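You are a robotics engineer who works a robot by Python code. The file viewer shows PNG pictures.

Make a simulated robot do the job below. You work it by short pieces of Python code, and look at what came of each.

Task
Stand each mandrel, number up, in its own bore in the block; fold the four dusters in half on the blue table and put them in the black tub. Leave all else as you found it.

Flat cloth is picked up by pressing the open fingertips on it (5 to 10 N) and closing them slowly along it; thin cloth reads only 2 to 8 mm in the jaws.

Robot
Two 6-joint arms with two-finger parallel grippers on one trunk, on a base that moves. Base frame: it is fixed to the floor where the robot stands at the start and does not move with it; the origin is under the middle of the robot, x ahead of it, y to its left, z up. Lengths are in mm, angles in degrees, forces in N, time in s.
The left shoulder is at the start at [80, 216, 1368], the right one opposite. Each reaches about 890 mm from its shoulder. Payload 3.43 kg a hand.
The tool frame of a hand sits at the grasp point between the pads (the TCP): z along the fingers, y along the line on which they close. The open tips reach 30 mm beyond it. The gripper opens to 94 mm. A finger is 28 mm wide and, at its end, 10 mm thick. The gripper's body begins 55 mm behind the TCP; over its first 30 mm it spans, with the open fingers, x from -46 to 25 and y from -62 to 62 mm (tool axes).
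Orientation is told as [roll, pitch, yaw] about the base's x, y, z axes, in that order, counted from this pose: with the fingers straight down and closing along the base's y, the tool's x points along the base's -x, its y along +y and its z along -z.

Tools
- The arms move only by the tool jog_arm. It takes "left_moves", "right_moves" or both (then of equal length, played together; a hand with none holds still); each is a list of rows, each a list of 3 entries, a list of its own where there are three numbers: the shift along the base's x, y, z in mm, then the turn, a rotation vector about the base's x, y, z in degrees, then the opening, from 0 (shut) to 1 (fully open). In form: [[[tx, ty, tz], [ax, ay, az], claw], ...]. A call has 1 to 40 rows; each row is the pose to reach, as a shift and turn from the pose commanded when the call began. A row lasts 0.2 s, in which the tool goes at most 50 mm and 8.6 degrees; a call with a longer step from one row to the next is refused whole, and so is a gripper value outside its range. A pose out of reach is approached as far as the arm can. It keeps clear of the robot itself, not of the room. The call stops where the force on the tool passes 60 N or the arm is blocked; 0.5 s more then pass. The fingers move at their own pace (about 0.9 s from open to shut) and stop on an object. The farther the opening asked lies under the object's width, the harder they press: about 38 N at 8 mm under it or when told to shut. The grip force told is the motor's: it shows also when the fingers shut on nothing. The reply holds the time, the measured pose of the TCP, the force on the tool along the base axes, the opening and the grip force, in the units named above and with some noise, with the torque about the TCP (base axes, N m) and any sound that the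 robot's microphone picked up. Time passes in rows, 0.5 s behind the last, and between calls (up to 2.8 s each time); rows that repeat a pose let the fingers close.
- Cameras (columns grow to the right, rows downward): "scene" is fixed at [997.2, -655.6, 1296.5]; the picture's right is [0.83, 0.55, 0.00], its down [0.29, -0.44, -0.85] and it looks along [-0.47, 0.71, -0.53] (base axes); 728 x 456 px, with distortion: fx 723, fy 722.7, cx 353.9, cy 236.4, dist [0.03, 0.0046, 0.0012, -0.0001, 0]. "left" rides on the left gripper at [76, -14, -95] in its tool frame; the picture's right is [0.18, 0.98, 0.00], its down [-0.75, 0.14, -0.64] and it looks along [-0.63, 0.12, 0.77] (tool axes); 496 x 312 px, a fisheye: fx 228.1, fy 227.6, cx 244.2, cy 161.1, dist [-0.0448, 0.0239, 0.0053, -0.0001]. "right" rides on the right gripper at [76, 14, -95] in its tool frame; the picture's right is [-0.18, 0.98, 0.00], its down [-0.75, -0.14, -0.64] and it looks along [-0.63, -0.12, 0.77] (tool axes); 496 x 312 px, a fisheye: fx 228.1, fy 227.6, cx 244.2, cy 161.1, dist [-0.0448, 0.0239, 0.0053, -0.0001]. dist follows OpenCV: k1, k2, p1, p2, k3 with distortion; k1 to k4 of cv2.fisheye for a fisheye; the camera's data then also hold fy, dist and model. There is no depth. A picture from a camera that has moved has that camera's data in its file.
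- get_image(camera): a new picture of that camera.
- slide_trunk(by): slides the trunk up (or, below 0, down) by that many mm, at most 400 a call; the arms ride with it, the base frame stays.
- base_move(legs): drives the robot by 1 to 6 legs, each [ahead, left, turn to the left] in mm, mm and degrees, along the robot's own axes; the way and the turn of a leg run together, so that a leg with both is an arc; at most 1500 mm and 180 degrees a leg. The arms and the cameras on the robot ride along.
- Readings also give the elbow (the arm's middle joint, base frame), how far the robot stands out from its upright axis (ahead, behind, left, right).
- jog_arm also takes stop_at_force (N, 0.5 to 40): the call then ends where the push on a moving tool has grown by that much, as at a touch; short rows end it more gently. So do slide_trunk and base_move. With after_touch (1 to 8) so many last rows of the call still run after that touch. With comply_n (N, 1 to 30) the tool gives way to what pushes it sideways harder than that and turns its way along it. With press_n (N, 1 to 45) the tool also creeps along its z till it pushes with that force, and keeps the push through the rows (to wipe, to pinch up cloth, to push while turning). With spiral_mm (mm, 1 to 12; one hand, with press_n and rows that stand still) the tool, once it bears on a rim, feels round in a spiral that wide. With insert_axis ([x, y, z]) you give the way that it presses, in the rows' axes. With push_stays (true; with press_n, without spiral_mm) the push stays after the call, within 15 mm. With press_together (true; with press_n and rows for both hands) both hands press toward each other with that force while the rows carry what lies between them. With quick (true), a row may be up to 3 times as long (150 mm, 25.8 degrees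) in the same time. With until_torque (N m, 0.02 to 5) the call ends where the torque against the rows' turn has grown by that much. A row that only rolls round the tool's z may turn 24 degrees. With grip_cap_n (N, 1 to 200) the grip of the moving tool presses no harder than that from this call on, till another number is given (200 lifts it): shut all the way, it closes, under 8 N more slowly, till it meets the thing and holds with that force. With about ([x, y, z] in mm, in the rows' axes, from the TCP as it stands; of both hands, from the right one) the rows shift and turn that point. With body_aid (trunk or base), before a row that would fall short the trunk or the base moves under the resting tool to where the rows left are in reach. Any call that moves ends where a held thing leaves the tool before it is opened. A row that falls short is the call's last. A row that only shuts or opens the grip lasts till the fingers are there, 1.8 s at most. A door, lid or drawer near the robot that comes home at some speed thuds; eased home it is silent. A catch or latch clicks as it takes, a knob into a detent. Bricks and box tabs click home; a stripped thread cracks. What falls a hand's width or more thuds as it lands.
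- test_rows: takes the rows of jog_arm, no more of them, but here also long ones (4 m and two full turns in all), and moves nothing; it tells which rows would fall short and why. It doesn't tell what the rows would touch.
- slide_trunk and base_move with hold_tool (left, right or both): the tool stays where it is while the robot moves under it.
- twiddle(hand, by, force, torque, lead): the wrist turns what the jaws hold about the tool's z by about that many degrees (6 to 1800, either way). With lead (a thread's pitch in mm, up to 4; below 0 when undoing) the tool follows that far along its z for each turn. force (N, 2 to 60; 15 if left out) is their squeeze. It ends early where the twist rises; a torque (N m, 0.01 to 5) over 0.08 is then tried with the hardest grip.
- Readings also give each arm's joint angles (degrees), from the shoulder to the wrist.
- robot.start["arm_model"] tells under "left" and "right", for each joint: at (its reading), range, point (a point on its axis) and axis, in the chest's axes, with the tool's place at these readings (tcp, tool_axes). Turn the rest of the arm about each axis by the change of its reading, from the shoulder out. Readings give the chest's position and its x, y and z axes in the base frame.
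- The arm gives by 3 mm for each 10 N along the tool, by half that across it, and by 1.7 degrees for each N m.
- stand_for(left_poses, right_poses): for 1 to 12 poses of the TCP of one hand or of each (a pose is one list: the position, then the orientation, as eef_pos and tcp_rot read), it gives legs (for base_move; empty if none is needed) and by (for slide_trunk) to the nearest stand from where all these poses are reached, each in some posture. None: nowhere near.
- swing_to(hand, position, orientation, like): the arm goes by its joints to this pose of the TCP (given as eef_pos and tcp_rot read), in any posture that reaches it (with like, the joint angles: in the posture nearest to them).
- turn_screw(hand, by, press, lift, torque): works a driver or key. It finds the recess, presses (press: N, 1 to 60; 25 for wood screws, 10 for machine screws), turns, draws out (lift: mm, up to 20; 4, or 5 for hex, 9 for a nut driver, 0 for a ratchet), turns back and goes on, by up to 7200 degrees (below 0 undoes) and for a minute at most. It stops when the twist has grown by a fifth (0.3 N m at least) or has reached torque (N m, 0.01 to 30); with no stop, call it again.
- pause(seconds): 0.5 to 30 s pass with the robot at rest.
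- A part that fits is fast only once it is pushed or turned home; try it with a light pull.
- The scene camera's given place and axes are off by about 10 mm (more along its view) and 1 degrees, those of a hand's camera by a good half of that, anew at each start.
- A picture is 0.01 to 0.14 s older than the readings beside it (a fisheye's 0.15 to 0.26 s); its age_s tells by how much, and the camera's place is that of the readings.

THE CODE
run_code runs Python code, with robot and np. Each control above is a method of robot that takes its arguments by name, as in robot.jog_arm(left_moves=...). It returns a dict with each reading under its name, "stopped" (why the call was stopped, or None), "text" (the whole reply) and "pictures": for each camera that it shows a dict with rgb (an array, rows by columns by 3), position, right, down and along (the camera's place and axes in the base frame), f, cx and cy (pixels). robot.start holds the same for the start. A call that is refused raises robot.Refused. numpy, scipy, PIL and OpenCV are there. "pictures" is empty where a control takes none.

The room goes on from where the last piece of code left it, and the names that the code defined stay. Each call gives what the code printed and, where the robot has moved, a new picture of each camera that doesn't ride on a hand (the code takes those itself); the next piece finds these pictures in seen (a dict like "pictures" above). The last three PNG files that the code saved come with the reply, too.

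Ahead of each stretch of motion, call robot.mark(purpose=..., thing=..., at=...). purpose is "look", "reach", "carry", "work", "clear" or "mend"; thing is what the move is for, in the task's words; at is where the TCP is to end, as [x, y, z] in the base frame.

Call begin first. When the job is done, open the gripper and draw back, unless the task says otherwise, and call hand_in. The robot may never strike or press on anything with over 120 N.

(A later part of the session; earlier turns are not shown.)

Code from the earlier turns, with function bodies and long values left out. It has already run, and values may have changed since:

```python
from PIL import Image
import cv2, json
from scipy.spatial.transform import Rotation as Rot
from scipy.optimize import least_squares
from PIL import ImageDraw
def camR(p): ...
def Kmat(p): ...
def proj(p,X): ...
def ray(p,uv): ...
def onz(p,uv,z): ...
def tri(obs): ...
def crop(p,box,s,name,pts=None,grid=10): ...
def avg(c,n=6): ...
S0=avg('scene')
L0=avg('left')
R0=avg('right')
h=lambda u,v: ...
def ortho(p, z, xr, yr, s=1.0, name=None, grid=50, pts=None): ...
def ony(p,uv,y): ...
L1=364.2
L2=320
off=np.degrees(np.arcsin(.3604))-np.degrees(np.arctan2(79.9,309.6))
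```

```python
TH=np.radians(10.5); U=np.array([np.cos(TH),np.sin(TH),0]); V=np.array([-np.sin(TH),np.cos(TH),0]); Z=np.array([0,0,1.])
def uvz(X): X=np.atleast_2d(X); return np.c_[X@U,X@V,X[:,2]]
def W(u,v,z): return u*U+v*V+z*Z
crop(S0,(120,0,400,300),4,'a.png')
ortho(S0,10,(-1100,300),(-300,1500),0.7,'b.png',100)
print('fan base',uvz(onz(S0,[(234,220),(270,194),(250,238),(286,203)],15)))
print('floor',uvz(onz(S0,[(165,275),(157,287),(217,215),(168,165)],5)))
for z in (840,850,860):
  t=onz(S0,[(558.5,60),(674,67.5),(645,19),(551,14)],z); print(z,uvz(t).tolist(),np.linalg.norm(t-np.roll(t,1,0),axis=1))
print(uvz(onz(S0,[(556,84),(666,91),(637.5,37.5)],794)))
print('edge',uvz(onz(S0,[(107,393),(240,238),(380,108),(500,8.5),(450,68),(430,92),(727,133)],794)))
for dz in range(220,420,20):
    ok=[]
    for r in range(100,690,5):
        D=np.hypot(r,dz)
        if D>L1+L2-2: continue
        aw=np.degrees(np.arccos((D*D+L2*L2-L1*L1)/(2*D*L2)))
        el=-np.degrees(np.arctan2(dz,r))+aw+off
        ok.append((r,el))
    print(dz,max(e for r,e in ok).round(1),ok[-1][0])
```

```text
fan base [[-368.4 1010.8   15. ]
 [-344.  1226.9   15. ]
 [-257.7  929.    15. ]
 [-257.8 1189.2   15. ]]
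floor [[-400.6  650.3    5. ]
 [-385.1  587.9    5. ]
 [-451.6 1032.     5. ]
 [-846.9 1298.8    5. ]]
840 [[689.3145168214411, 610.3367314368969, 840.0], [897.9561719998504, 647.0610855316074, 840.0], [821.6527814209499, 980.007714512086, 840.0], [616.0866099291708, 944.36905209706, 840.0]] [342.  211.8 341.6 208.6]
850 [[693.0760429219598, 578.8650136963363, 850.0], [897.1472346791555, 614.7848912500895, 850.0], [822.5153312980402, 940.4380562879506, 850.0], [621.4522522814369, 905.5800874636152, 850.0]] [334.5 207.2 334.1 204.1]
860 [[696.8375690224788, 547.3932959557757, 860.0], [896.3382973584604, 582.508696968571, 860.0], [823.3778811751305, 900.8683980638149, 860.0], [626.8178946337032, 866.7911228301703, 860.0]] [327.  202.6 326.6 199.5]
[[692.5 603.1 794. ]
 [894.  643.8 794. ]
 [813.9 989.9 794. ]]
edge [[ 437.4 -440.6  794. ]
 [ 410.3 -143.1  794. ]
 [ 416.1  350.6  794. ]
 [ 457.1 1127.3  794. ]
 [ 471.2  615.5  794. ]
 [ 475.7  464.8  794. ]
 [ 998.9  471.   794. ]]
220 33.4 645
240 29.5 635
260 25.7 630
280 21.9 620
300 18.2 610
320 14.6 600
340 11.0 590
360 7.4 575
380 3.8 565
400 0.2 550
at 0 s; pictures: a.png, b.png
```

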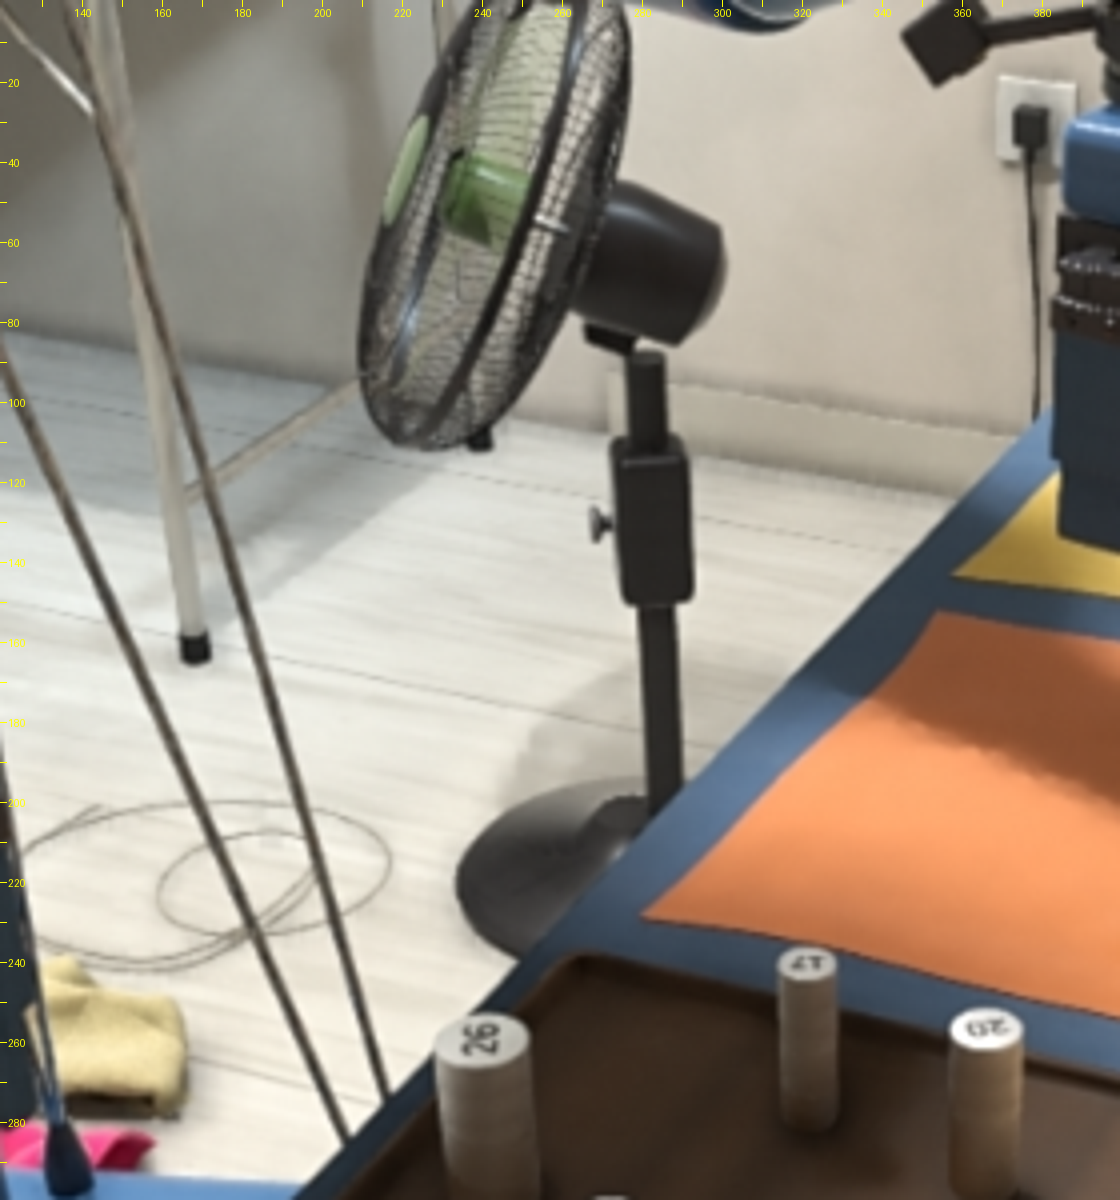

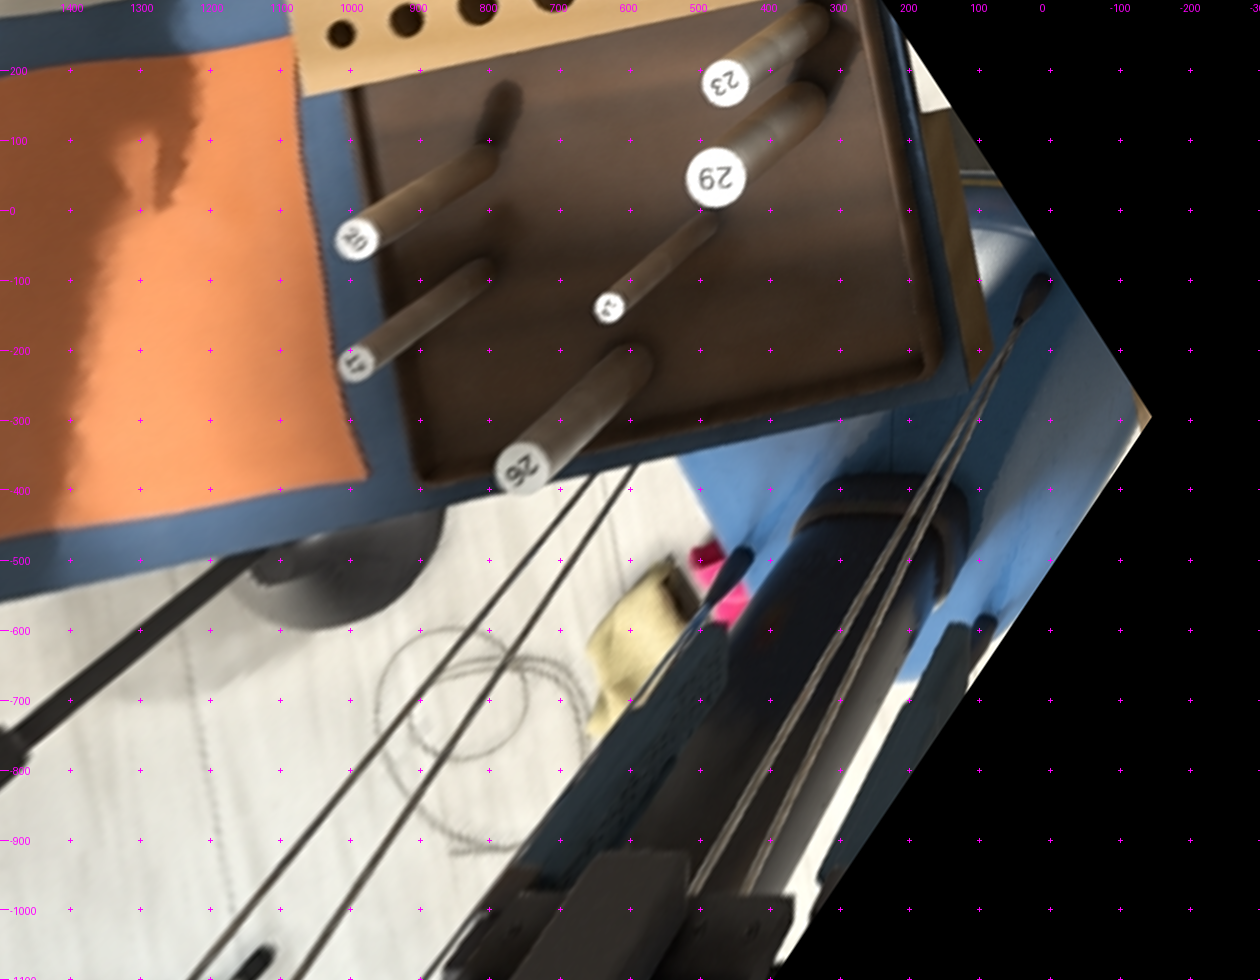

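```python
views=[]  # (camera, picture, hand pose)
def rot_from(rpy): return Rot.from_euler('xyz',rpy,degrees=True).as_matrix()@np.diag([-1,1,-1.])
st=dict(robot.start)
def show(r):
    global st; st=r
    for hnd in('left','right'):
        print(hnd,np.array(r[hnd+'_eef_pos']),np.array(r[hnd+'_tcp_rot']),'F',np.array(r[hnd+'_ft_force']),'w',r[hnd+'_gripper_width'],'g',r[hnd+'_gripper_force'],'q',r[hnd+'_joint angles'])
    print('t',r['time'],'stopped',r['stopped'],'base',r['robot x, y, heading'],'chest',r['chest position'])
    known=set(robot.start.keys())
    ex={k:v for k,v in r.items() if k not in known}
    if ex: print(ex)
def snap(c,n=5):
    p=avg(c,n); p['cam']=c
    if c!='scene': p['tcp']=np.array(st[c+'_eef_pos']); p['rpy']=np.array(st[c+'_tcp_rot']); p['w']=st[c+'_gripper_width']
    views.append(p); return p
for p,c in((S0,'scene'),(L0,'left'),(R0,'right')):
    p['cam']=c
    if c!='scene': p['tcp']=np.array(st[c+'_eef_pos']); p['rpy']=np.array(st[c+'_tcp_rot']); p['w']=94
    views.append(p)
def big(p,name,s=2):
    im=Image.fromarray(p['rgb']); im.resize((im.width*s,im.height*s),Image.BICUBIC).save(name)
robot.mark(purpose='reach',thing='mandrels',at=[696,-239,974])
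r=robot.slide_trunk(by=50); show(r)
R1=snap('right');L1v=snap('left');S1=snap('scene')
r=robot.base_move(legs=[[126,32,10.5]]); show(r); print(r['text'])
R2=snap('right');L2v=snap('left');S2=snap('scene')
big(R1,'a.png');big(R2,'b.png');big(L2v,'c.png')
```

```text
left [560.7 141.7 973.1] [0.  0.1 0. ] F [-0.4 -0.6 -0.6] w 94.0 g 0.1 q [-8.8, 23.1, 0.0, 87.9, 0.0, -111.1, 8.8]
right [ 511.1 -381.4  973.5] [0.  0.1 0. ] F [ 1.6 -1.1 -0.7] w 94.0 g 0.1 q [21.1, 19.4, 0.0, 93.8, 0.0, -113.2, -21.1]
t 1.2 stopped None base [1.7, -1.1, 0.1] chest [0.7, -0.1, 1417.7]
left [649.5 286.6 971.8] [-0.1  0.3 10.6] F [ 0.3 -0.2 -0.3] w 94.0 g 0.0 q [-8.7, 23.2, 0.0, 87.9, 0.0, -111.2, 8.8]
right [ 696.3 -236.8  972.9] [-0.1  0.3 10.5] F [-0.3 -2.6 -1.2] w 94.0 g 0.2 q [21.0, 19.4, 0.0, 93.8, 0.0, -113.3, -21.1]
t 2.9 stopped None base [120.8, 42.1, 10.6] chest [125.8, 45.5, 1417.6]
time: 2.9
left_eef_pos: [649.5, 286.6, 971.8]
left_tcp_rot: [-0.1, 0.3, 10.6]
left_ft_force: [0.3, -0.2, -0.3]
left_moment: [0.31, 0.0, -0.05]
left_gripper_width: 94.0
left_gripper_force: 0.0
left_joint angles: [-8.7, 23.2, 0.0, 87.9, 0.0, -111.2, 8.8]
left_elbow: [338.0, 276.0, 1099.0]
right_eef_pos: [696.3, -236.8, 972.9]
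right_tcp_rot: [-0.1, 0.3, 10.5]
right_ft_force: [-0.3, -2.6, -1.2]
right_moment: [0.33, -0.07, -0.03]
right_gripper_width: 94.0
right_gripper_force: 0.2
right_joint angles: [21.0, 19.4, 0.0, 93.8, 0.0, -113.3, -21.1]
right_elbow: [393.0, -182.1, 1088.0]
trunk travel left (down, up): [-749.0, 91.0]
robot x, y, heading: [120.8, 42.1, 10.6]
stands out: [610.0, 380.0, 360.0, 440.0]
chest position: [125.8, 45.5, 1417.6]
chest axes: [[0.9832, 0.1827, -0.0034], [-0.1827, 0.9832, -0.001], [0.0031, 0.0016, 1.0]]
at 3 s; pictures: scene, a.png, b.png, c.png
```

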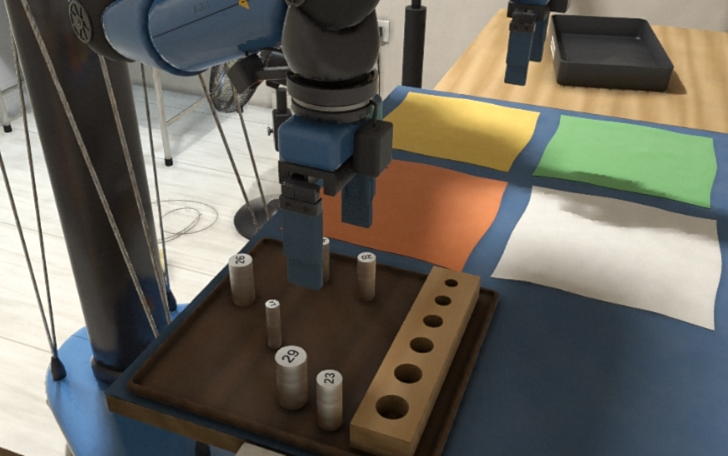

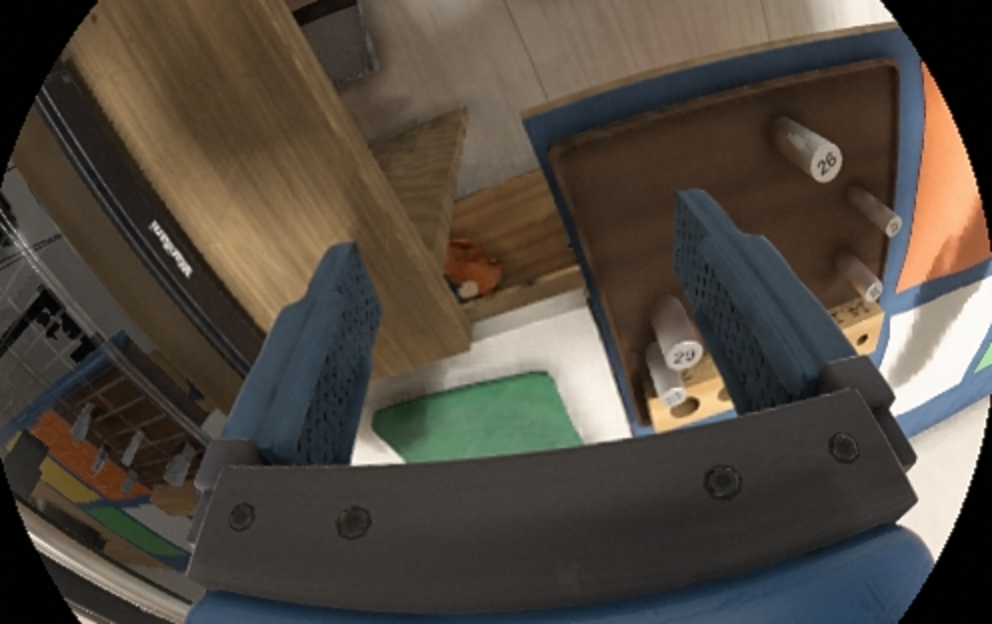

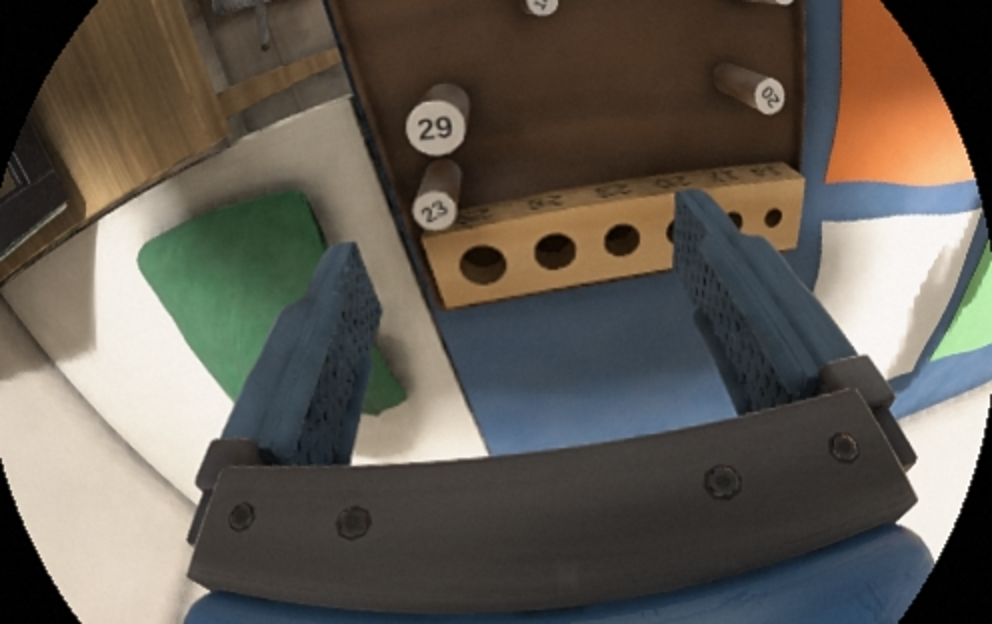

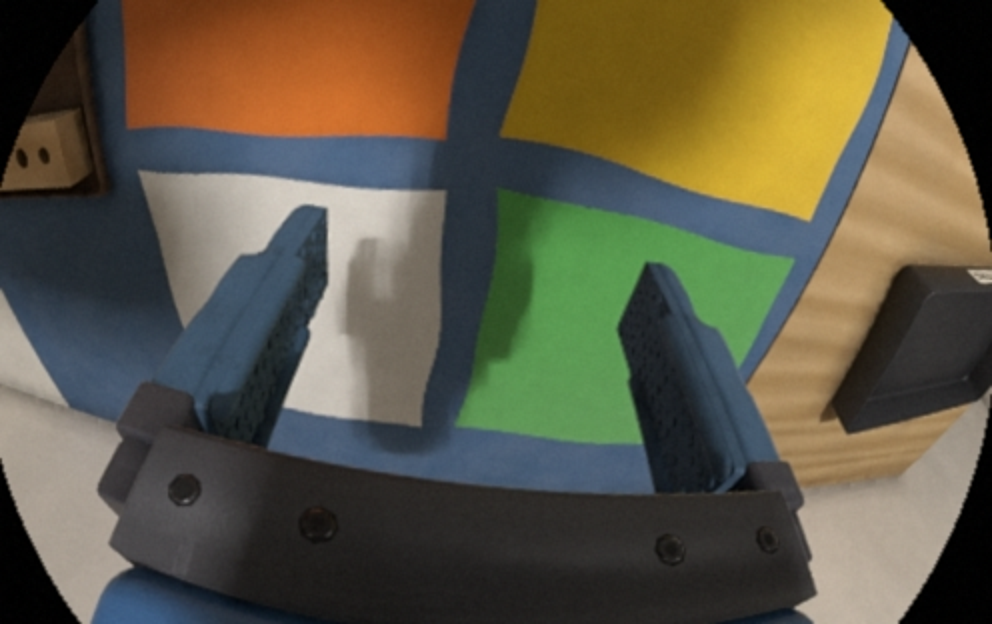

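```python
from scipy.ndimage import map_coordinates, gaussian_filter
views=[v for v in views if v is not R2 and v is not L2v and v is not S2]
R2=snap('right',8);L2v=snap('left',8);S2=snap('scene',8)
print(R2['position'],R2['along'])
CAL={c:np.zeros(6) for c in('scene','left','right')}
def cor(p,cal=None):
    c=(CAL if cal is None else cal)[p['cam']]; q=dict(p); R=camR(p)
    uu,ss,vv=np.linalg.svd(R); R=uu@vv
    q['position']=p['position']+c[:3]@R
    R2_=Rot.from_rotvec(np.radians(c[3:])).as_matrix().T@R
    q['right'],q['down'],q['along']=R2_; return q
def edge_circle(p,uv0,z,rad,sign,n=48,rng=2.5):
    # sign +1: bright inside
    g=gaussian_filter(p['rgb'].astype(float).mean(2),0.5); q=cor(p)
    c=onz(q,[uv0],z)[0]
    for it in range(3):
        a=np.linspace(0,2*np.pi,n,endpoint=False)
        e=proj(q,c+rad*np.c_[np.cos(a),np.sin(a),0*a]); t=np.roll(e,-1,0)-np.roll(e,1,0); nn=np.c_[t[:,1],-t[:,0]]; nn/=np.linalg.norm(nn,axis=1)[:,None]
        if ((e-e.mean(0))*nn).sum()<0: nn=-nn
        s=np.arange(-rng,rng+.01,.1); pts=e[:,None]+s[None,:,None]*nn[:,None]
        pr=map_coordinates(g,[pts[...,1],pts[...,0]],order=3,mode='nearest'); d=-sign*np.gradient(pr,s,axis=1)
        k=d.argmax(1); m=d.max(1); E=pts[np.arange(n),k]; ok=(k>0)&(k<len(s)-1)&(m>4)&(E[:,1]>1)&(E[:,0]>1)&(E[:,1]<g.shape[0]-2)&(E[:,0]<g.shape[1]-2)
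        X=onz(q,E[ok],z)
        f=least_squares(lambda x:np.hypot(X[:,0]-x[0],X[:,1]-x[1])-x[2],[c[0],c[1],rad],loss='soft_l1',f_scale=0.2)
        c=np.array([f.x[0],f.x[1],z]); rad=f.x[2]
    return proj(q,c)[0],rad,E[ok],np.std(f.fun),c
ZM,ZB=853.,828.
obs=[] # (view,name,uv,sigma)
def addc(p,name,uv0,show=True,sig=0.25,rng=2.5):
    d=int(name[1:]); z=ZM if name[0]=='m' else ZB
    uv,rad,E,sd,c=edge_circle(p,uv0,z,d/2,1 if name[0]=='m' else -1,rng=rng)
    if show: print(p['cam'],name,uv,'dia %.2f sd %.2f n %d'%(2*rad,sd,len(E)),c)
    obs.append((p,name,uv,sig)); return E
EE=[]
for n_,uv in dict(m26=(240,259.5),m14=(271.5,303),m17=(321.3,240),m20=(366,256.5),m29=(290.3,355.5),m23=(328.7,377.6),b14=(450.5,282),b17=(442,299.7),b20=(432.3,320.2),b23=(421,344),b26=(407.5,372.7),b29=(391.5,406.3)).items(): EE+=list(addc(S0,n_,uv))
crop(S0,(200,220,520,456),4,'a.png',EE)
EE=[]
for n_,uv in dict(m29=h(435,127),m23=h(434,211),m20=h(769,96),b29=h(483,265),b26=h(555,251),b23=h(622,240),b14=h(773,217)).items(): EE+=list(addc(R2,n_,uv))
crop(R2,(180,0,420,170),5,'b.png',EE)
EE=[]
for n_,uv in dict(m26=h(826,162),m29=h(684,355),m17=h(893,226),m20=h(874,291),m23=h(674,396)).items(): EE+=list(addc(R1,n_,uv,sig=.5,rng=2))
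crop(R1,(280,40,480,230),5,'c.png',EE)
for n_,uv in dict(m26=h(877,200),m29=h(706,409)).items(): addc(R0,n_,uv,sig=.5,rng=2)
for n_,uv in dict(m17=(26.3,101.3),m20=(41.5,143.7),b29=(23.2,179.6),b26=(34.9,180.2),b23=(47.5,181),b20=(61,181.5)).items(): addc(L0,n_,uv,sig=.5,rng=1.5)
```

```text
[ 619.5 -236.2 1067.9] [ 0.6 -0.  -0.8]
scene m26 [239.8 259.6] dia 26.31 sd 0.25 n 36 [ 525.8 -169.6  853. ]
scene m14 [271.8 303.4] dia 14.10 sd 0.15 n 48 [ 605.6 -212.5  853. ]
scene m17 [321.3 240.5] dia 17.32 sd 0.23 n 48 [577.8 -87.8 853. ]
scene m20 [366.1 256.7] dia 20.27 sd 0.21 n 48 [639.2 -88.  853. ]
scene m29 [290.3 355.7] dia 29.14 sd 0.18 n 48 [ 669.7 -264.9  853. ]
scene m23 [328.8 378. ] dia 22.88 sd 0.11 n 48 [ 716.1 -269.7  853. ]
scene b14 [450.8 282.6] dia 14.43 sd 0.18 n 48 [725.7 -48.  828. ]
scene b17 [442.4 300.1] dia 17.59 sd 0.17 n 48 [733.  -82.1 828. ]
scene b20 [432.6 320.6] dia 20.56 sd 0.13 n 48 [ 740.7 -118.9  828. ]
scene b23 [421.2 344.5] dia 23.63 sd 0.17 n 48 [ 749.1 -158.6  828. ]
scene b26 [407.6 372.9] dia 26.58 sd 0.14 n 48 [ 758.2 -201.4  828. ]
scene b29 [391.7 406.5] dia 29.63 sd 0.15 n 48 [ 767.9 -246.8  828. ]
right m29 [217.3  63.7] dia 28.60 sd 0.17 n 48 [ 676.5 -262.6  853. ]
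right m23 [216.7 105.1] dia 22.86 sd 0.25 n 48 [ 722.  -265.6  853. ]
right m20 [384.5  47.9] dia 19.76 sd 0.23 n 48 [644.3 -90.6 853. ]
right b29 [241.  132.3] dia 29.03 sd 0.22 n 48 [ 772.1 -241.   828. ]
right b26 [277.2 125.6] dia 26.11 sd 0.20 n 48 [ 761.9 -196.6  828. ]
right b23 [310.6 119.8] dia 23.18 sd 0.17 n 48 [ 752.3 -155.1  828. ]
right b14 [386.2 108.6] dia 14.28 sd 0.19 n 48 [727.5 -47.6 828. ]
right m26 [412.9  81. ] dia 25.78 sd 0.40 n 47 [ 527.5 -180.6  853. ]
right m29 [341.8 177.5] dia 28.51 sd 0.55 n 48 [ 667.8 -269.8  853. ]
right m17 [446.6 112.8] dia 17.00 sd 0.23 n 48 [577.3 -98.9 853. ]
right m20 [436.6 145.5] dia 20.00 sd 0.97 n 47 [636.8 -97.1 853. ]
right m23 [336.4 198.3] dia 23.38 sd 0.90 n 39 [ 713.3 -273.2  853. ]
right m26 [438.7  99.7] dia 25.71 sd 0.27 n 47 [ 527.4 -180.7  853. ]
right m29 [352.7 204.2] dia 29.17 sd 1.04 n 46 [ 668.1 -269.7  853. ]
left m17 [ 26.3 101.5] dia 16.48 sd 0.21 n 48 [579.1 -99.5 853. ]
left m20 [ 41.3 144. ] dia 19.87 sd 0.39 n 48 [638.3 -98.  853. ]
left b29 [ 23.2 179.9] dia 27.57 sd 0.46 n 48 [ 762.2 -244.7  828. ]
left b26 [ 34.8 180.4] dia 24.34 sd 0.36 n 48 [ 752.8 -201.8  828. ]
left b23 [ 47.5 181.2] dia 21.98 sd 0.29 n 48 [ 744.5 -161.2  828. ]
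left b20 [ 60.9 181.7] dia 19.12 sd 0.34 n 48 [ 736.3 -123.6  828. ]
at 3 s; pictures: a.png, b.png, c.png
```

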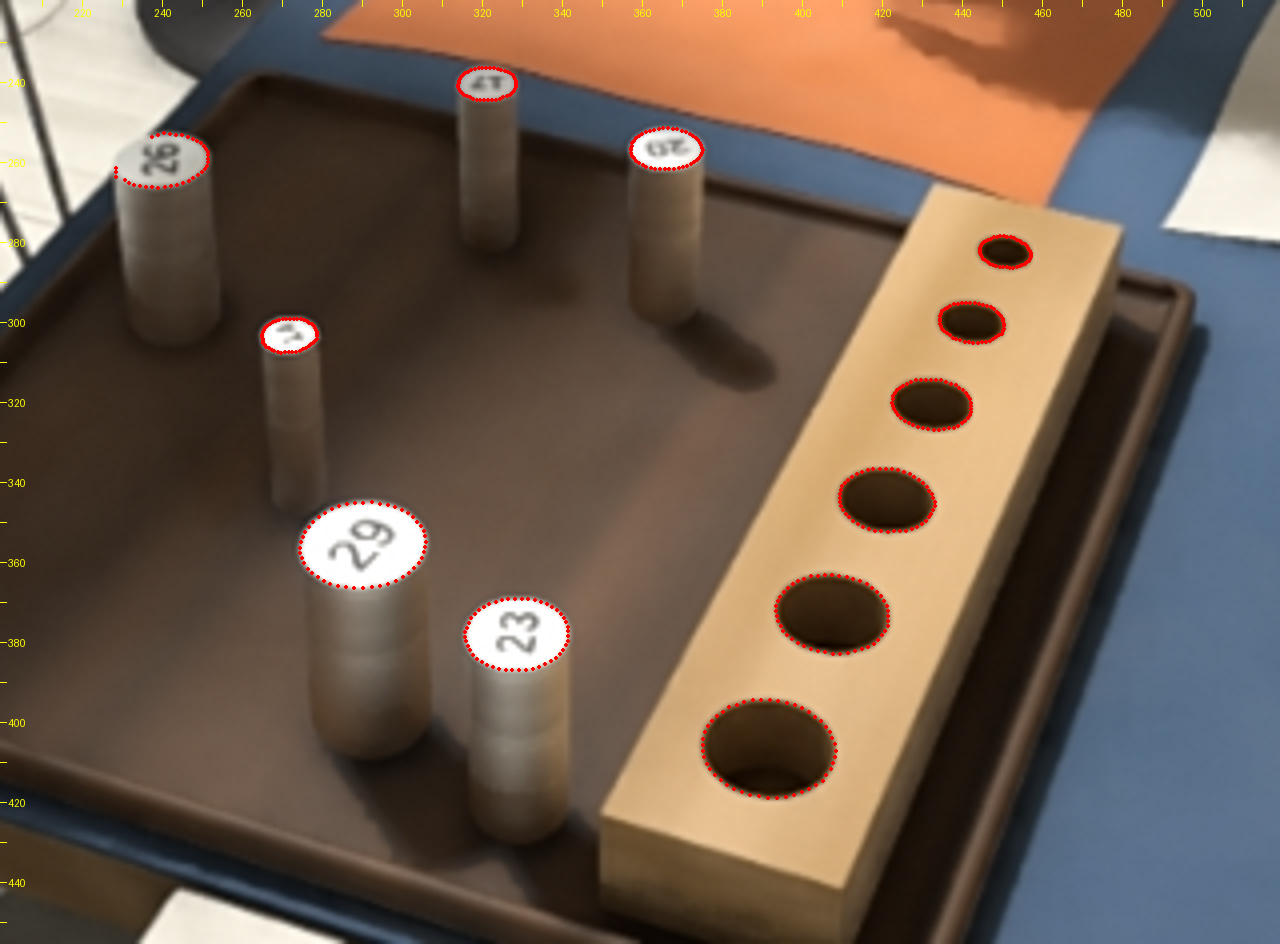

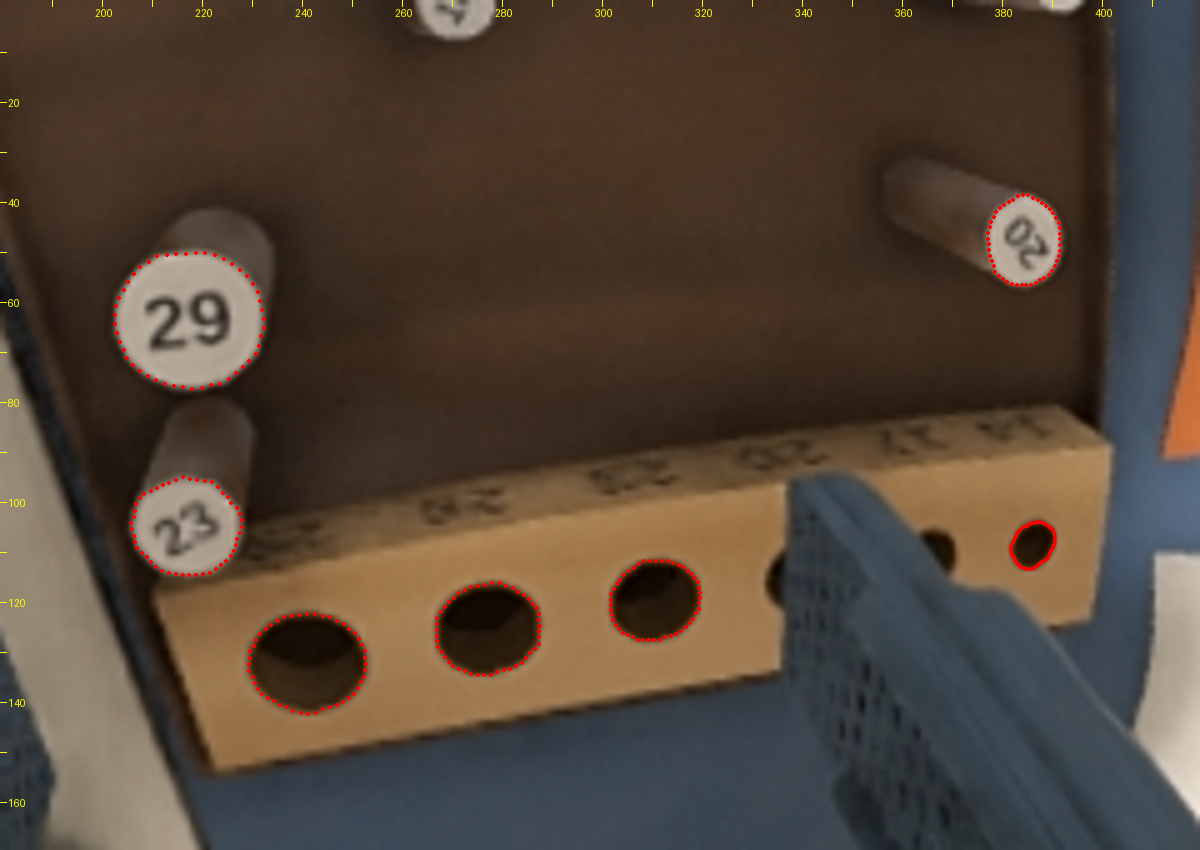

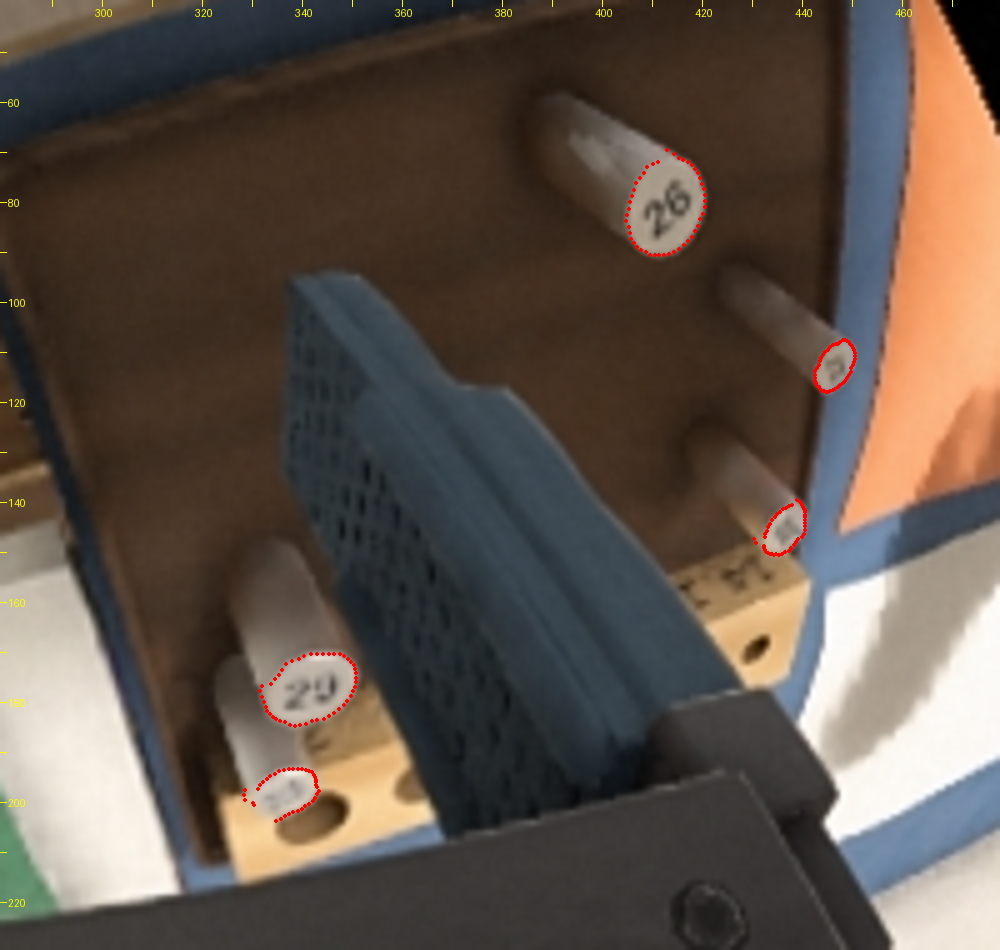

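```python
def toolpts(p,T): return p['tcp']+np.atleast_2d(T)@rot_from(p['rpy']).T
FT=np.array([[x,y,30] for y in(-47,47) for x in(14,-14)]+[[14,-57,30],[14,57,30]],float)
print(proj(R2,toolpts(R2,FT)));print(proj(L2v,toolpts(L2v,FT)))
def crop2(p,boxes,s,name,pts=None,gam=0.7):
    a=(255*(p['rgb']/255.)**gam).astype(np.uint8); ims=[]
    for b in boxes: crop(a,b,s,'t.png',pts,grid=5); ims.append(Image.open('t.png').copy())
    o=Image.new('RGB',(sum(i.width for i in ims),max(i.height for i in ims))); x=0
    for i in ims: o.paste(i,(x,0)); x+=i.width
    o.save(name)
import os
crop2(R0,[(140,110,205,185),(325,85,390,160)],10,'a.png',proj(R2,toolpts(R2,FT)))
crop2(L2v,[(115,95,180,170),(300,120,365,195)],10,'b.png',proj(L2v,toolpts(L2v,FT)))
crop2(S2,[(265,170,400,300)],8,'c.png',proj(S2,toolpts(R2,FT)))
os.remove('t.png')
```

```text
[[169.5 123.4]
 [183.2 155.9]
 [315.   99.1]
 [315.7 136.1]
 [156.5 126.3]
 [330.1  97.5]]
[[172.2 100.2]
 [171.7 137.5]
 [319.4 124.4]
 [305.4 157.2]
 [157.   98.6]
 [332.4 127.3]]
at 3 s; pictures: a.png, b.png, c.png
```

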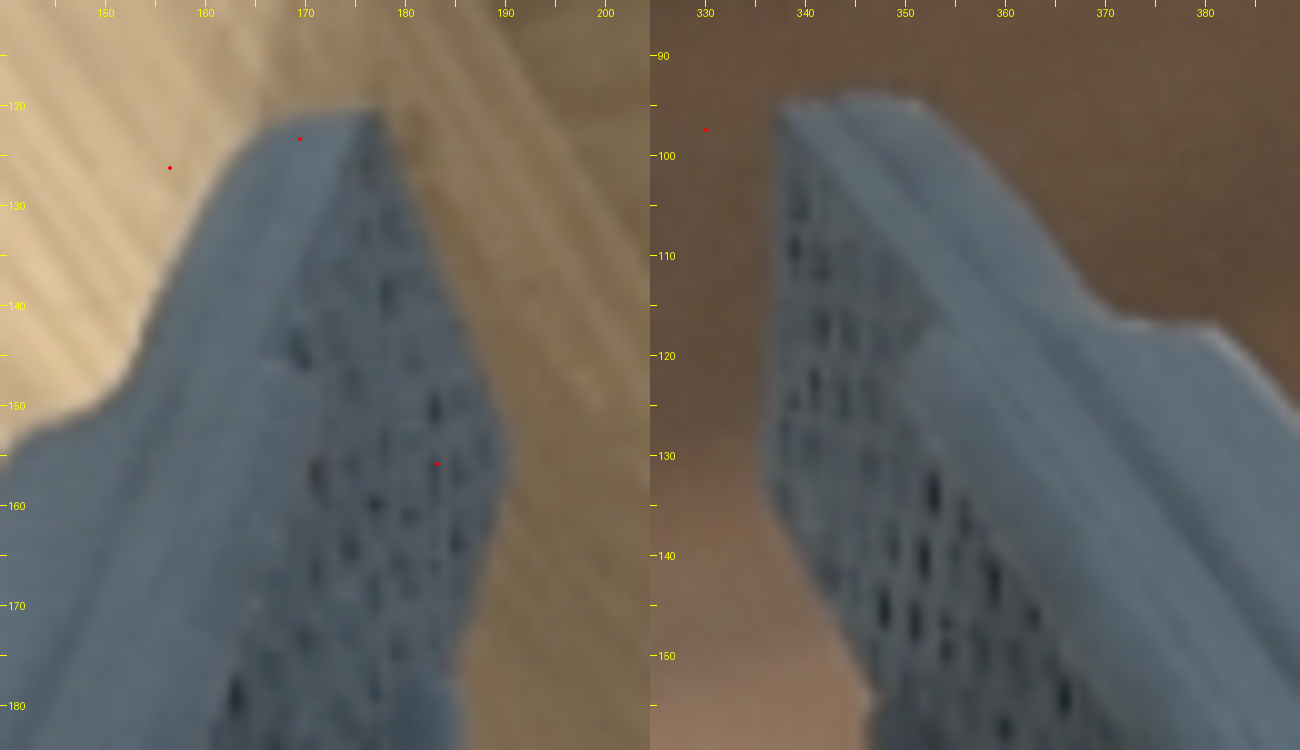

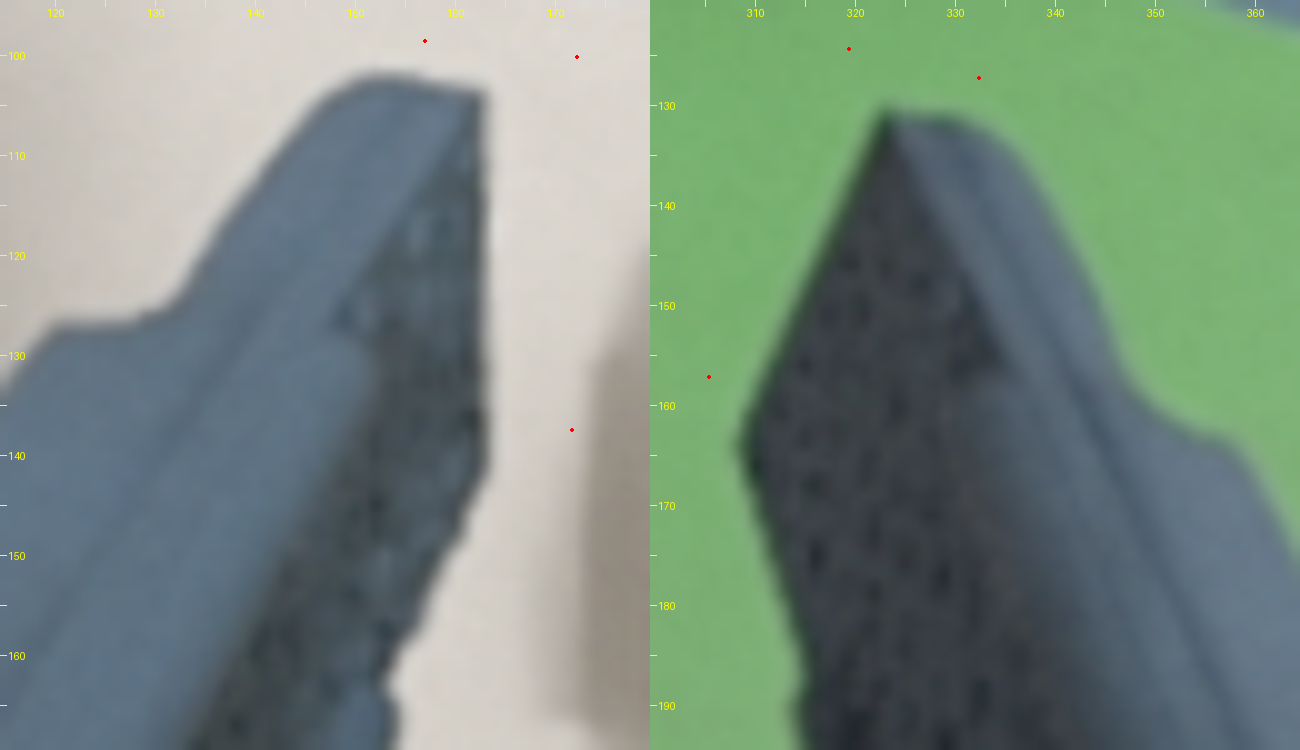

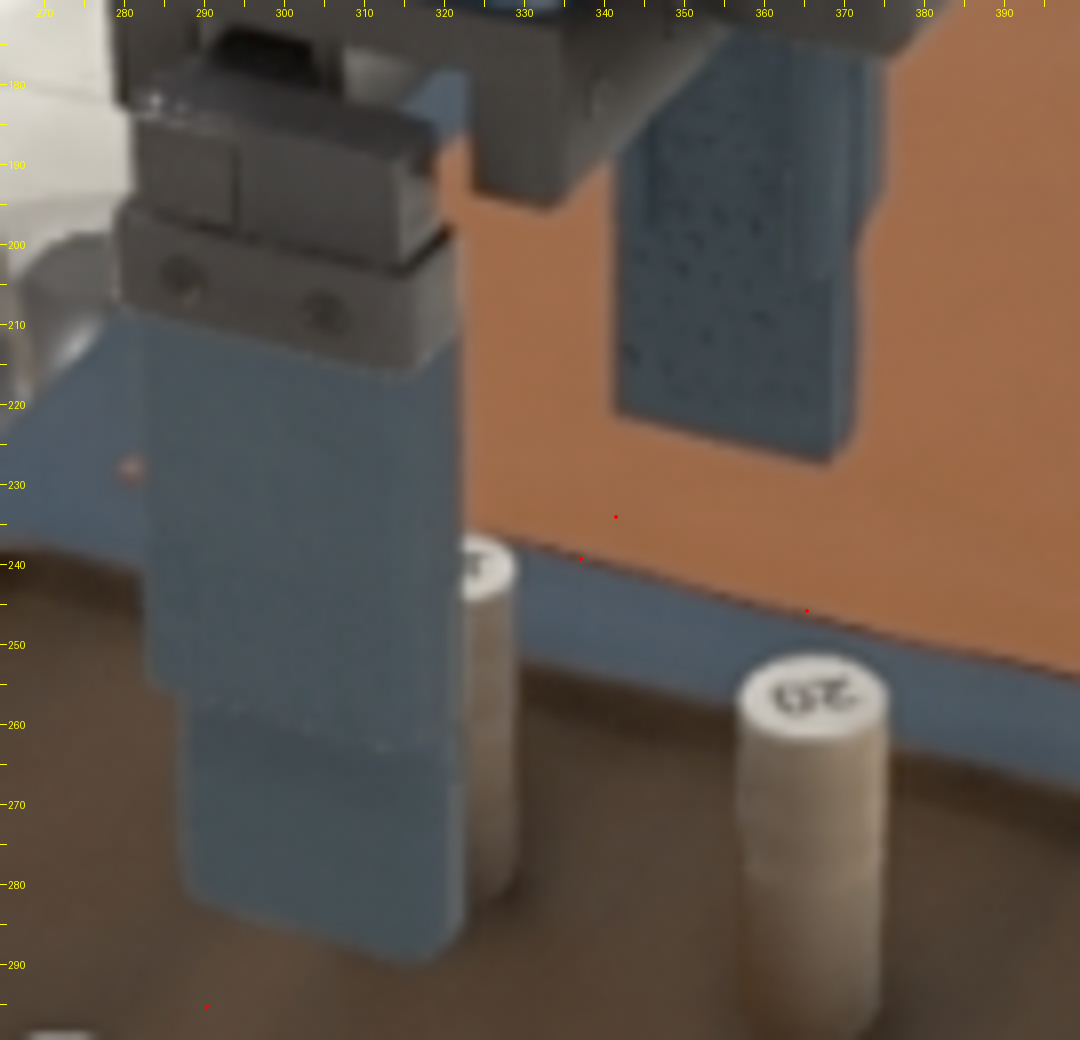

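```python
def refine_corner(p,uv,win=4):
    # intersection of two colour edges via structure tensor on all channels
    a=gaussian_filter(p['rgb'].astype(float),(0.7,0.7,0)); gy,gx=np.gradient(a,axis=(0,1)); c=np.array(uv,float)
    for it in range(5):
        x0,y0=np.round(c).astype(int); A=np.zeros((2,2));b=np.zeros(2)
        for y in range(y0-win,y0+win+1):
            for x in range(x0-win,x0+win+1):
                if not(0<=y<a.shape[0] and 0<=x<a.shape[1]): continue
                rr=np.hypot(x-c[0],y-c[1]); w=(rr>1.5)*(rr<win+.5)
                g=np.array([gx[y,x],gy[y,x]]); M=w*g@g.T; A+=M;b+=M@[x,y]
        c=np.linalg.solve(A,b)
    return c
cs={'wNL':(1066,372),'wNR':(983,553),'wFL':(1433,440),'wFR':(1428,659),'gNL':(1122,230),'gNR':(1066,351),'gFL':(1426,276),'gFR':(1420,415),'yFL':(1080,225),'yFR':(1017,343),'oFL':(1015,365),'oNR':(561,458),'oNL':(708,306),'yNR':(718,288)}
cl2={'wNL':(446,190),'wNR':(138,171),'wFL':(422,427),'gNL':(796,259),'gNR':(499,188),'gFR':(456,426),'yFL':(811,221),'yFR':(499,136),'oFL':(446,139),'oFR':(127,128)}
cl0={'wNL':(626,367),'wNR':(298,366),'gNL':(887,351),'yFL':(903,323)}
cr2={'wNR':(821,222),'oFR':(826,183),'wNL':(980,210)}
EE={}
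for p,dd in((S0,cs),(L2v,cl2),(L0,cl0),(R2,{'wNR':(821,222),'oFR':(826,183)})):
    for n_,uv in dd.items():
        c=refine_corner(p,h(*uv),5); obs.append((p,'c'+n_,c,0.6)); 
        if np.linalg.norm(c-h(*uv))>1.2: print(p['cam'],n_,c-h(*uv))
# tips: (view, hand view for pose, sx, sy, uv)
tips=[(R2,R2,1,-1,(177.3,120.3)),(R2,R2,-1,-1,(190.7,155)),(R2,R2,1,1,(337.3,94.7)),(R2,R2,-1,1,(335.3,132.5)),
(L2v,L2v,1,-1,(163.2,103.3)),(L2v,L2v,-1,-1,(163.3,141)),(L2v,L2v,1,1,(322.8,130)),(L2v,L2v,-1,1,(308.2,164)),
(S2,R2,1,1,(341,221)),(S2,R2,-1,1,(368.3,227.7))]
def bundle(verbose=True,tipz=None):
    global CAL,PT,ZM,ZB,ZT,TIP
    names=sorted(set(o[1] for o in obs)); vs=[]
    for o in obs:
        if o[0]['cam']!='scene' and not any(o[0] is v for v in vs): vs.append(o[0])
    x0=[*CAL['scene'],*CAL['left'],*CAL['right'],ZM,ZB,794,20,14,47]
    for n_ in names:
        o=[o for o in obs if o[1]==n_][0]; x0+=list(onz(cor(o[0]),[o[2]],dict(m=ZM,b=ZB,c=794)[n_[0]])[0,:2])
    n0=len(x0); x0+=[0]*(6*len(vs))
    def un(x):
        cal={'scene':x[:6],'left':x[6:12],'right':x[12:18]}; zz=dict(m=x[18],b=x[19],c=x[20])
        return cal,{n_:np.array([x[24+2*i],x[25+2*i],zz[n_[0]]]) for i,n_ in enumerate(names)}
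    def res(x,det=False):
        cal,pt=un(x); R=[];cache={}
        for p,n_,uv,s in obs:
            if id(p) not in cache:
                q=cor(p,cal)
                for i,v in enumerate(vs):
                    if v is p: q=cor(q,{p['cam']:x[n0+6*i:n0+6*i+6]})
                cache[id(p)]=q
            R.append((proj(cache[id(p)],pt[n_])[0]-uv)/s)
        for p,hv,sx,sy,uv in tips: R.append((proj(cor(p,cal),toolpts(hv,[sx*x[22],sy*(x[23]-47+hv['w']/2),x[21]]))[0]-uv)/0.6)
        if det: return R
        pr=[x[:3]/10,x[3:6]/1,x[6:9]/4,x[9:12]/.6,x[12:15]/4,x[15:18]/.6,[(x[22]-14)/1,(x[23]-47)/.4,(x[21]-22)/10 if tipz is None else (x[21]-tipz)/.3]]
        pr+=[x[n0:]/np.tile([.4,.4,.4,.05,.05,.05],len(vs))]
        return np.concatenate(R+[np.array(a) for a in pr])
    f=least_squares(res,x0,loss='soft_l1',f_scale=2); x=f.x; CAL,PT=un(x); ZM,ZB,ZT=x[18:21]; TIP=x[21:24]
    sd=np.sqrt(np.diag(np.linalg.inv(f.jac.T@f.jac)))
    if verbose:
        with np.printoptions(precision=2):
            for i,c in enumerate(CAL): print(c,CAL[c],'sd',sd[6*i:6*i+6])
            print('ZM ZB ZT tip',x[18:24],sd[18:24],'cost',f.cost,len(f.fun))
            for i,n_ in enumerate(names):
                if n_[0]!='c': print(n_,PT[n_],sd[24+2*i:26+2*i])
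            for o,r_ in zip(obs+tips,res(x,True)):
                if np.linalg.norm(r_)>2.2: print('  out',o[0]['cam'],o[1] if isinstance(o[1],str) else 'tip',r_)
bundle()
```

```text
scene wNR [-1.3 -0.2]
scene gNL [ 8.6 -3.1]
scene gNR [-1.4 -0.4]
scene gFL [-0.9 -5.9]
scene yNR [-1.1 -0.6]
left gFR [-2.2 -1.1]
left wNR [-1.6  1.1]
left gNL [1.2 8.6]
scene [  5.26   1.24 -14.37  -0.89  -0.54  -0.85] sd [1.69 2.89 3.02 0.12 0.12 0.12]
left [ 1.94  0.4   1.75  0.57 -0.01 -0.47] sd [0.5  1.91 2.24 0.22 0.17 0.11]
right [-8.94  4.31  2.83  0.2  -0.4   0.08] sd [0.6  1.92 2.24 0.21 0.2  0.11]
ZM ZB ZT tip [846.54 820.26 784.18  25.8   14.    49.59] [2.89 2.92 2.97 2.92 0.19 0.4 ] cost 121.55617787723493 195
b14 [731.82 -58.27 820.26] [0.79 0.98]
b17 [739.53 -91.94 820.26] [0.81 0.98]
b20 [ 747.63 -128.64  820.26] [0.81 0.91]
b23 [ 756.61 -168.17  820.26] [0.8  0.83]
b26 [ 766.23 -210.78  820.26] [0.82 0.83]
b29 [ 776.53 -256.31  820.26] [0.87 0.86]
m14 [ 613.98 -227.28  846.54] [0.65 0.8 ]
m17 [ 585.25 -104.06  846.54] [0.62 0.85]
m20 [ 646.32 -102.02  846.54] [0.63 0.81]
m23 [ 724.93 -281.21  846.54] [0.7  0.78]
m26 [ 534.22 -186.59  846.54] [0.63 0.83]
m29 [ 678.48 -277.88  846.54] [0.6  0.71]
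  out left cgNL [ 1.33 13.65]
  out left cgNL [-1.78 -6.58]
at 3 s; pictures: none, as the robot has not moved
```

```python
def setobs(p,n_,uv,s=0.7):
    global obs
    obs=[o for o in obs if not(o[0] is p and o[1]==n_)]+[(p,n_,np.array(uv,float),s)]
setobs(S0,'cgNL',(560.3,114.2));setobs(S0,'cgFL',(712.7,137.5));setobs(L0,'cgNL',h(887,351));setobs(L2v,'cgFR',h(456,426));setobs(L0,'cwNR',h(298,366))
import inspect
PRI=dict(open=5,w=1.5,z=10)
def bundle(verbose=True,tipz=None,zt=None):
    global CAL,PT,ZM,ZB,ZT,TIP
    names=sorted(set(o[1] for o in obs)); vs=[]
    for o in obs:
        if o[0]['cam']!='scene' and not any(o[0] is v for v in vs): vs.append(o[0])
    x0=[*CAL['scene'],*CAL['left'],*CAL['right'],ZM,ZB,ZT,*TIP]
    for n_ in names:
        o=[o for o in obs if o[1]==n_][0]; x0+=list(onz(cor(o[0]),[o[2]],dict(m=ZM,b=ZB,c=ZT)[n_[0]])[0,:2])
    n0=len(x0); x0+=[0]*(6*len(vs))
    def un(x):
        cal={'scene':x[:6],'left':x[6:12],'right':x[12:18]}; zz=dict(m=x[18],b=x[19],c=x[20])
        return cal,{n_:np.array([x[24+2*i],x[25+2*i],zz[n_[0]]]) for i,n_ in enumerate(names)}
    def res(x,det=False):
        cal,pt=un(x); R=[];cache={}
        for p,n_,uv,s in obs:
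            if id(p) not in cache:
                q=cor(p,cal)
                for i,v in enumerate(vs):
                    if v is p: q=cor(q,{p['cam']:x[n0+6*i:n0+6*i+6]})
                cache[id(p)]=q
            R.append((proj(cache[id(p)],pt[n_])[0]-uv)/s)
        for p,hv,sx,sy,uv in tips: R.append((proj(cor(p,cal),toolpts(hv,[sx*x[22],sy*(x[23]-47+hv['w']/2),x[21]]))[0]-uv)/0.6)
        if det: return R
        pr=[x[:3]/10,x[3:6]/1,x[6:9]/5,x[9:12]/.6,x[12:15]/5,x[15:18]/.6,[(x[22]-14)/PRI['w'],(x[23]-47)/PRI['open'],(x[21]-26)/PRI['z'] if tipz is None else (x[21]-tipz)/.3]]
        if zt is not None: pr+=[[(x[20]-zt)/.5]]
        pr+=[x[n0:]/np.tile([.4,.4,.4,.05,.05,.05],len(vs))]
        pr+=[np.array(e(pt))for e in EXTRA]
        return np.concatenate(R+[np.array(a) for a in pr])
    f=least_squares(res,x0,loss='soft_l1',f_scale=2); x=f.x; CAL,PT=un(x); ZM,ZB,ZT=x[18:21]; TIP=x[21:24]
    sd=np.sqrt(np.diag(np.linalg.inv(f.jac.T@f.jac)))
    if verbose:
        with np.printoptions(precision=2):
            for i,c in enumerate(CAL): print(c,CAL[c],'sd',sd[6*i:6*i+6])
            print('ZM ZB ZT tip',x[18:24],sd[18:24],'cost',f.cost,len(f.fun))
            for i,n_ in enumerate(names):
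                if n_[0]!='c': print(n_,PT[n_],sd[24+2*i:26+2*i])
            for o,r_ in zip(obs+tips,res(x,True)):
                if np.linalg.norm(r_)>2.2: print('  out',o[0]['cam'],o[1] if isinstance(o[1],str) else 'tip',r_)
EXTRA=[]
bundle()
```

```text
scene [  4.97   2.94 -14.35  -0.81  -0.52  -0.91] sd [1.62 3.2  3.09 0.12 0.12 0.12]
left [ 1.52 -0.64  1.53  0.46  0.15 -0.44] sd [0.51 2.21 2.6  0.22 0.17 0.11]
right [-8.88  3.63  2.61  0.2  -0.45  0.04] sd [0.6  2.21 2.6  0.21 0.2  0.11]
ZM ZB ZT tip [845.54 819.35 783.4   27.28  14.12  50.2 ] [3.35 3.37 3.41 3.37 0.19 0.4 ] cost 73.33591782978034 195
b14 [731.72 -57.79 819.35] [0.75 0.96]
b17 [739.45 -91.54 819.35] [0.77 0.95]
b20 [ 747.61 -128.35  819.35] [0.77 0.89]
b23 [ 756.64 -167.93  819.35] [0.75 0.81]
b26 [ 766.3  -210.64  819.35] [0.78 0.81]
b29 [ 776.67 -256.27  819.35] [0.83 0.84]
m14 [ 613.93 -227.19  845.54] [0.63 0.79]
m17 [ 584.98 -103.67  845.54] [0.61 0.83]
m20 [ 646.09 -101.54  845.54] [0.6  0.79]
m23 [ 725.02 -281.22  845.54] [0.66 0.76]
m26 [ 533.91 -186.3   845.54] [0.63 0.83]
m29 [ 678.46 -277.86  845.54] [0.57 0.69]
  out left m17 [2.39 0.51]
  out left cwNR [ 0.1  -2.24]
  out right cwNR [2.47 0.42]
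at 3 s; pictures: none, as the robot has not moved
```

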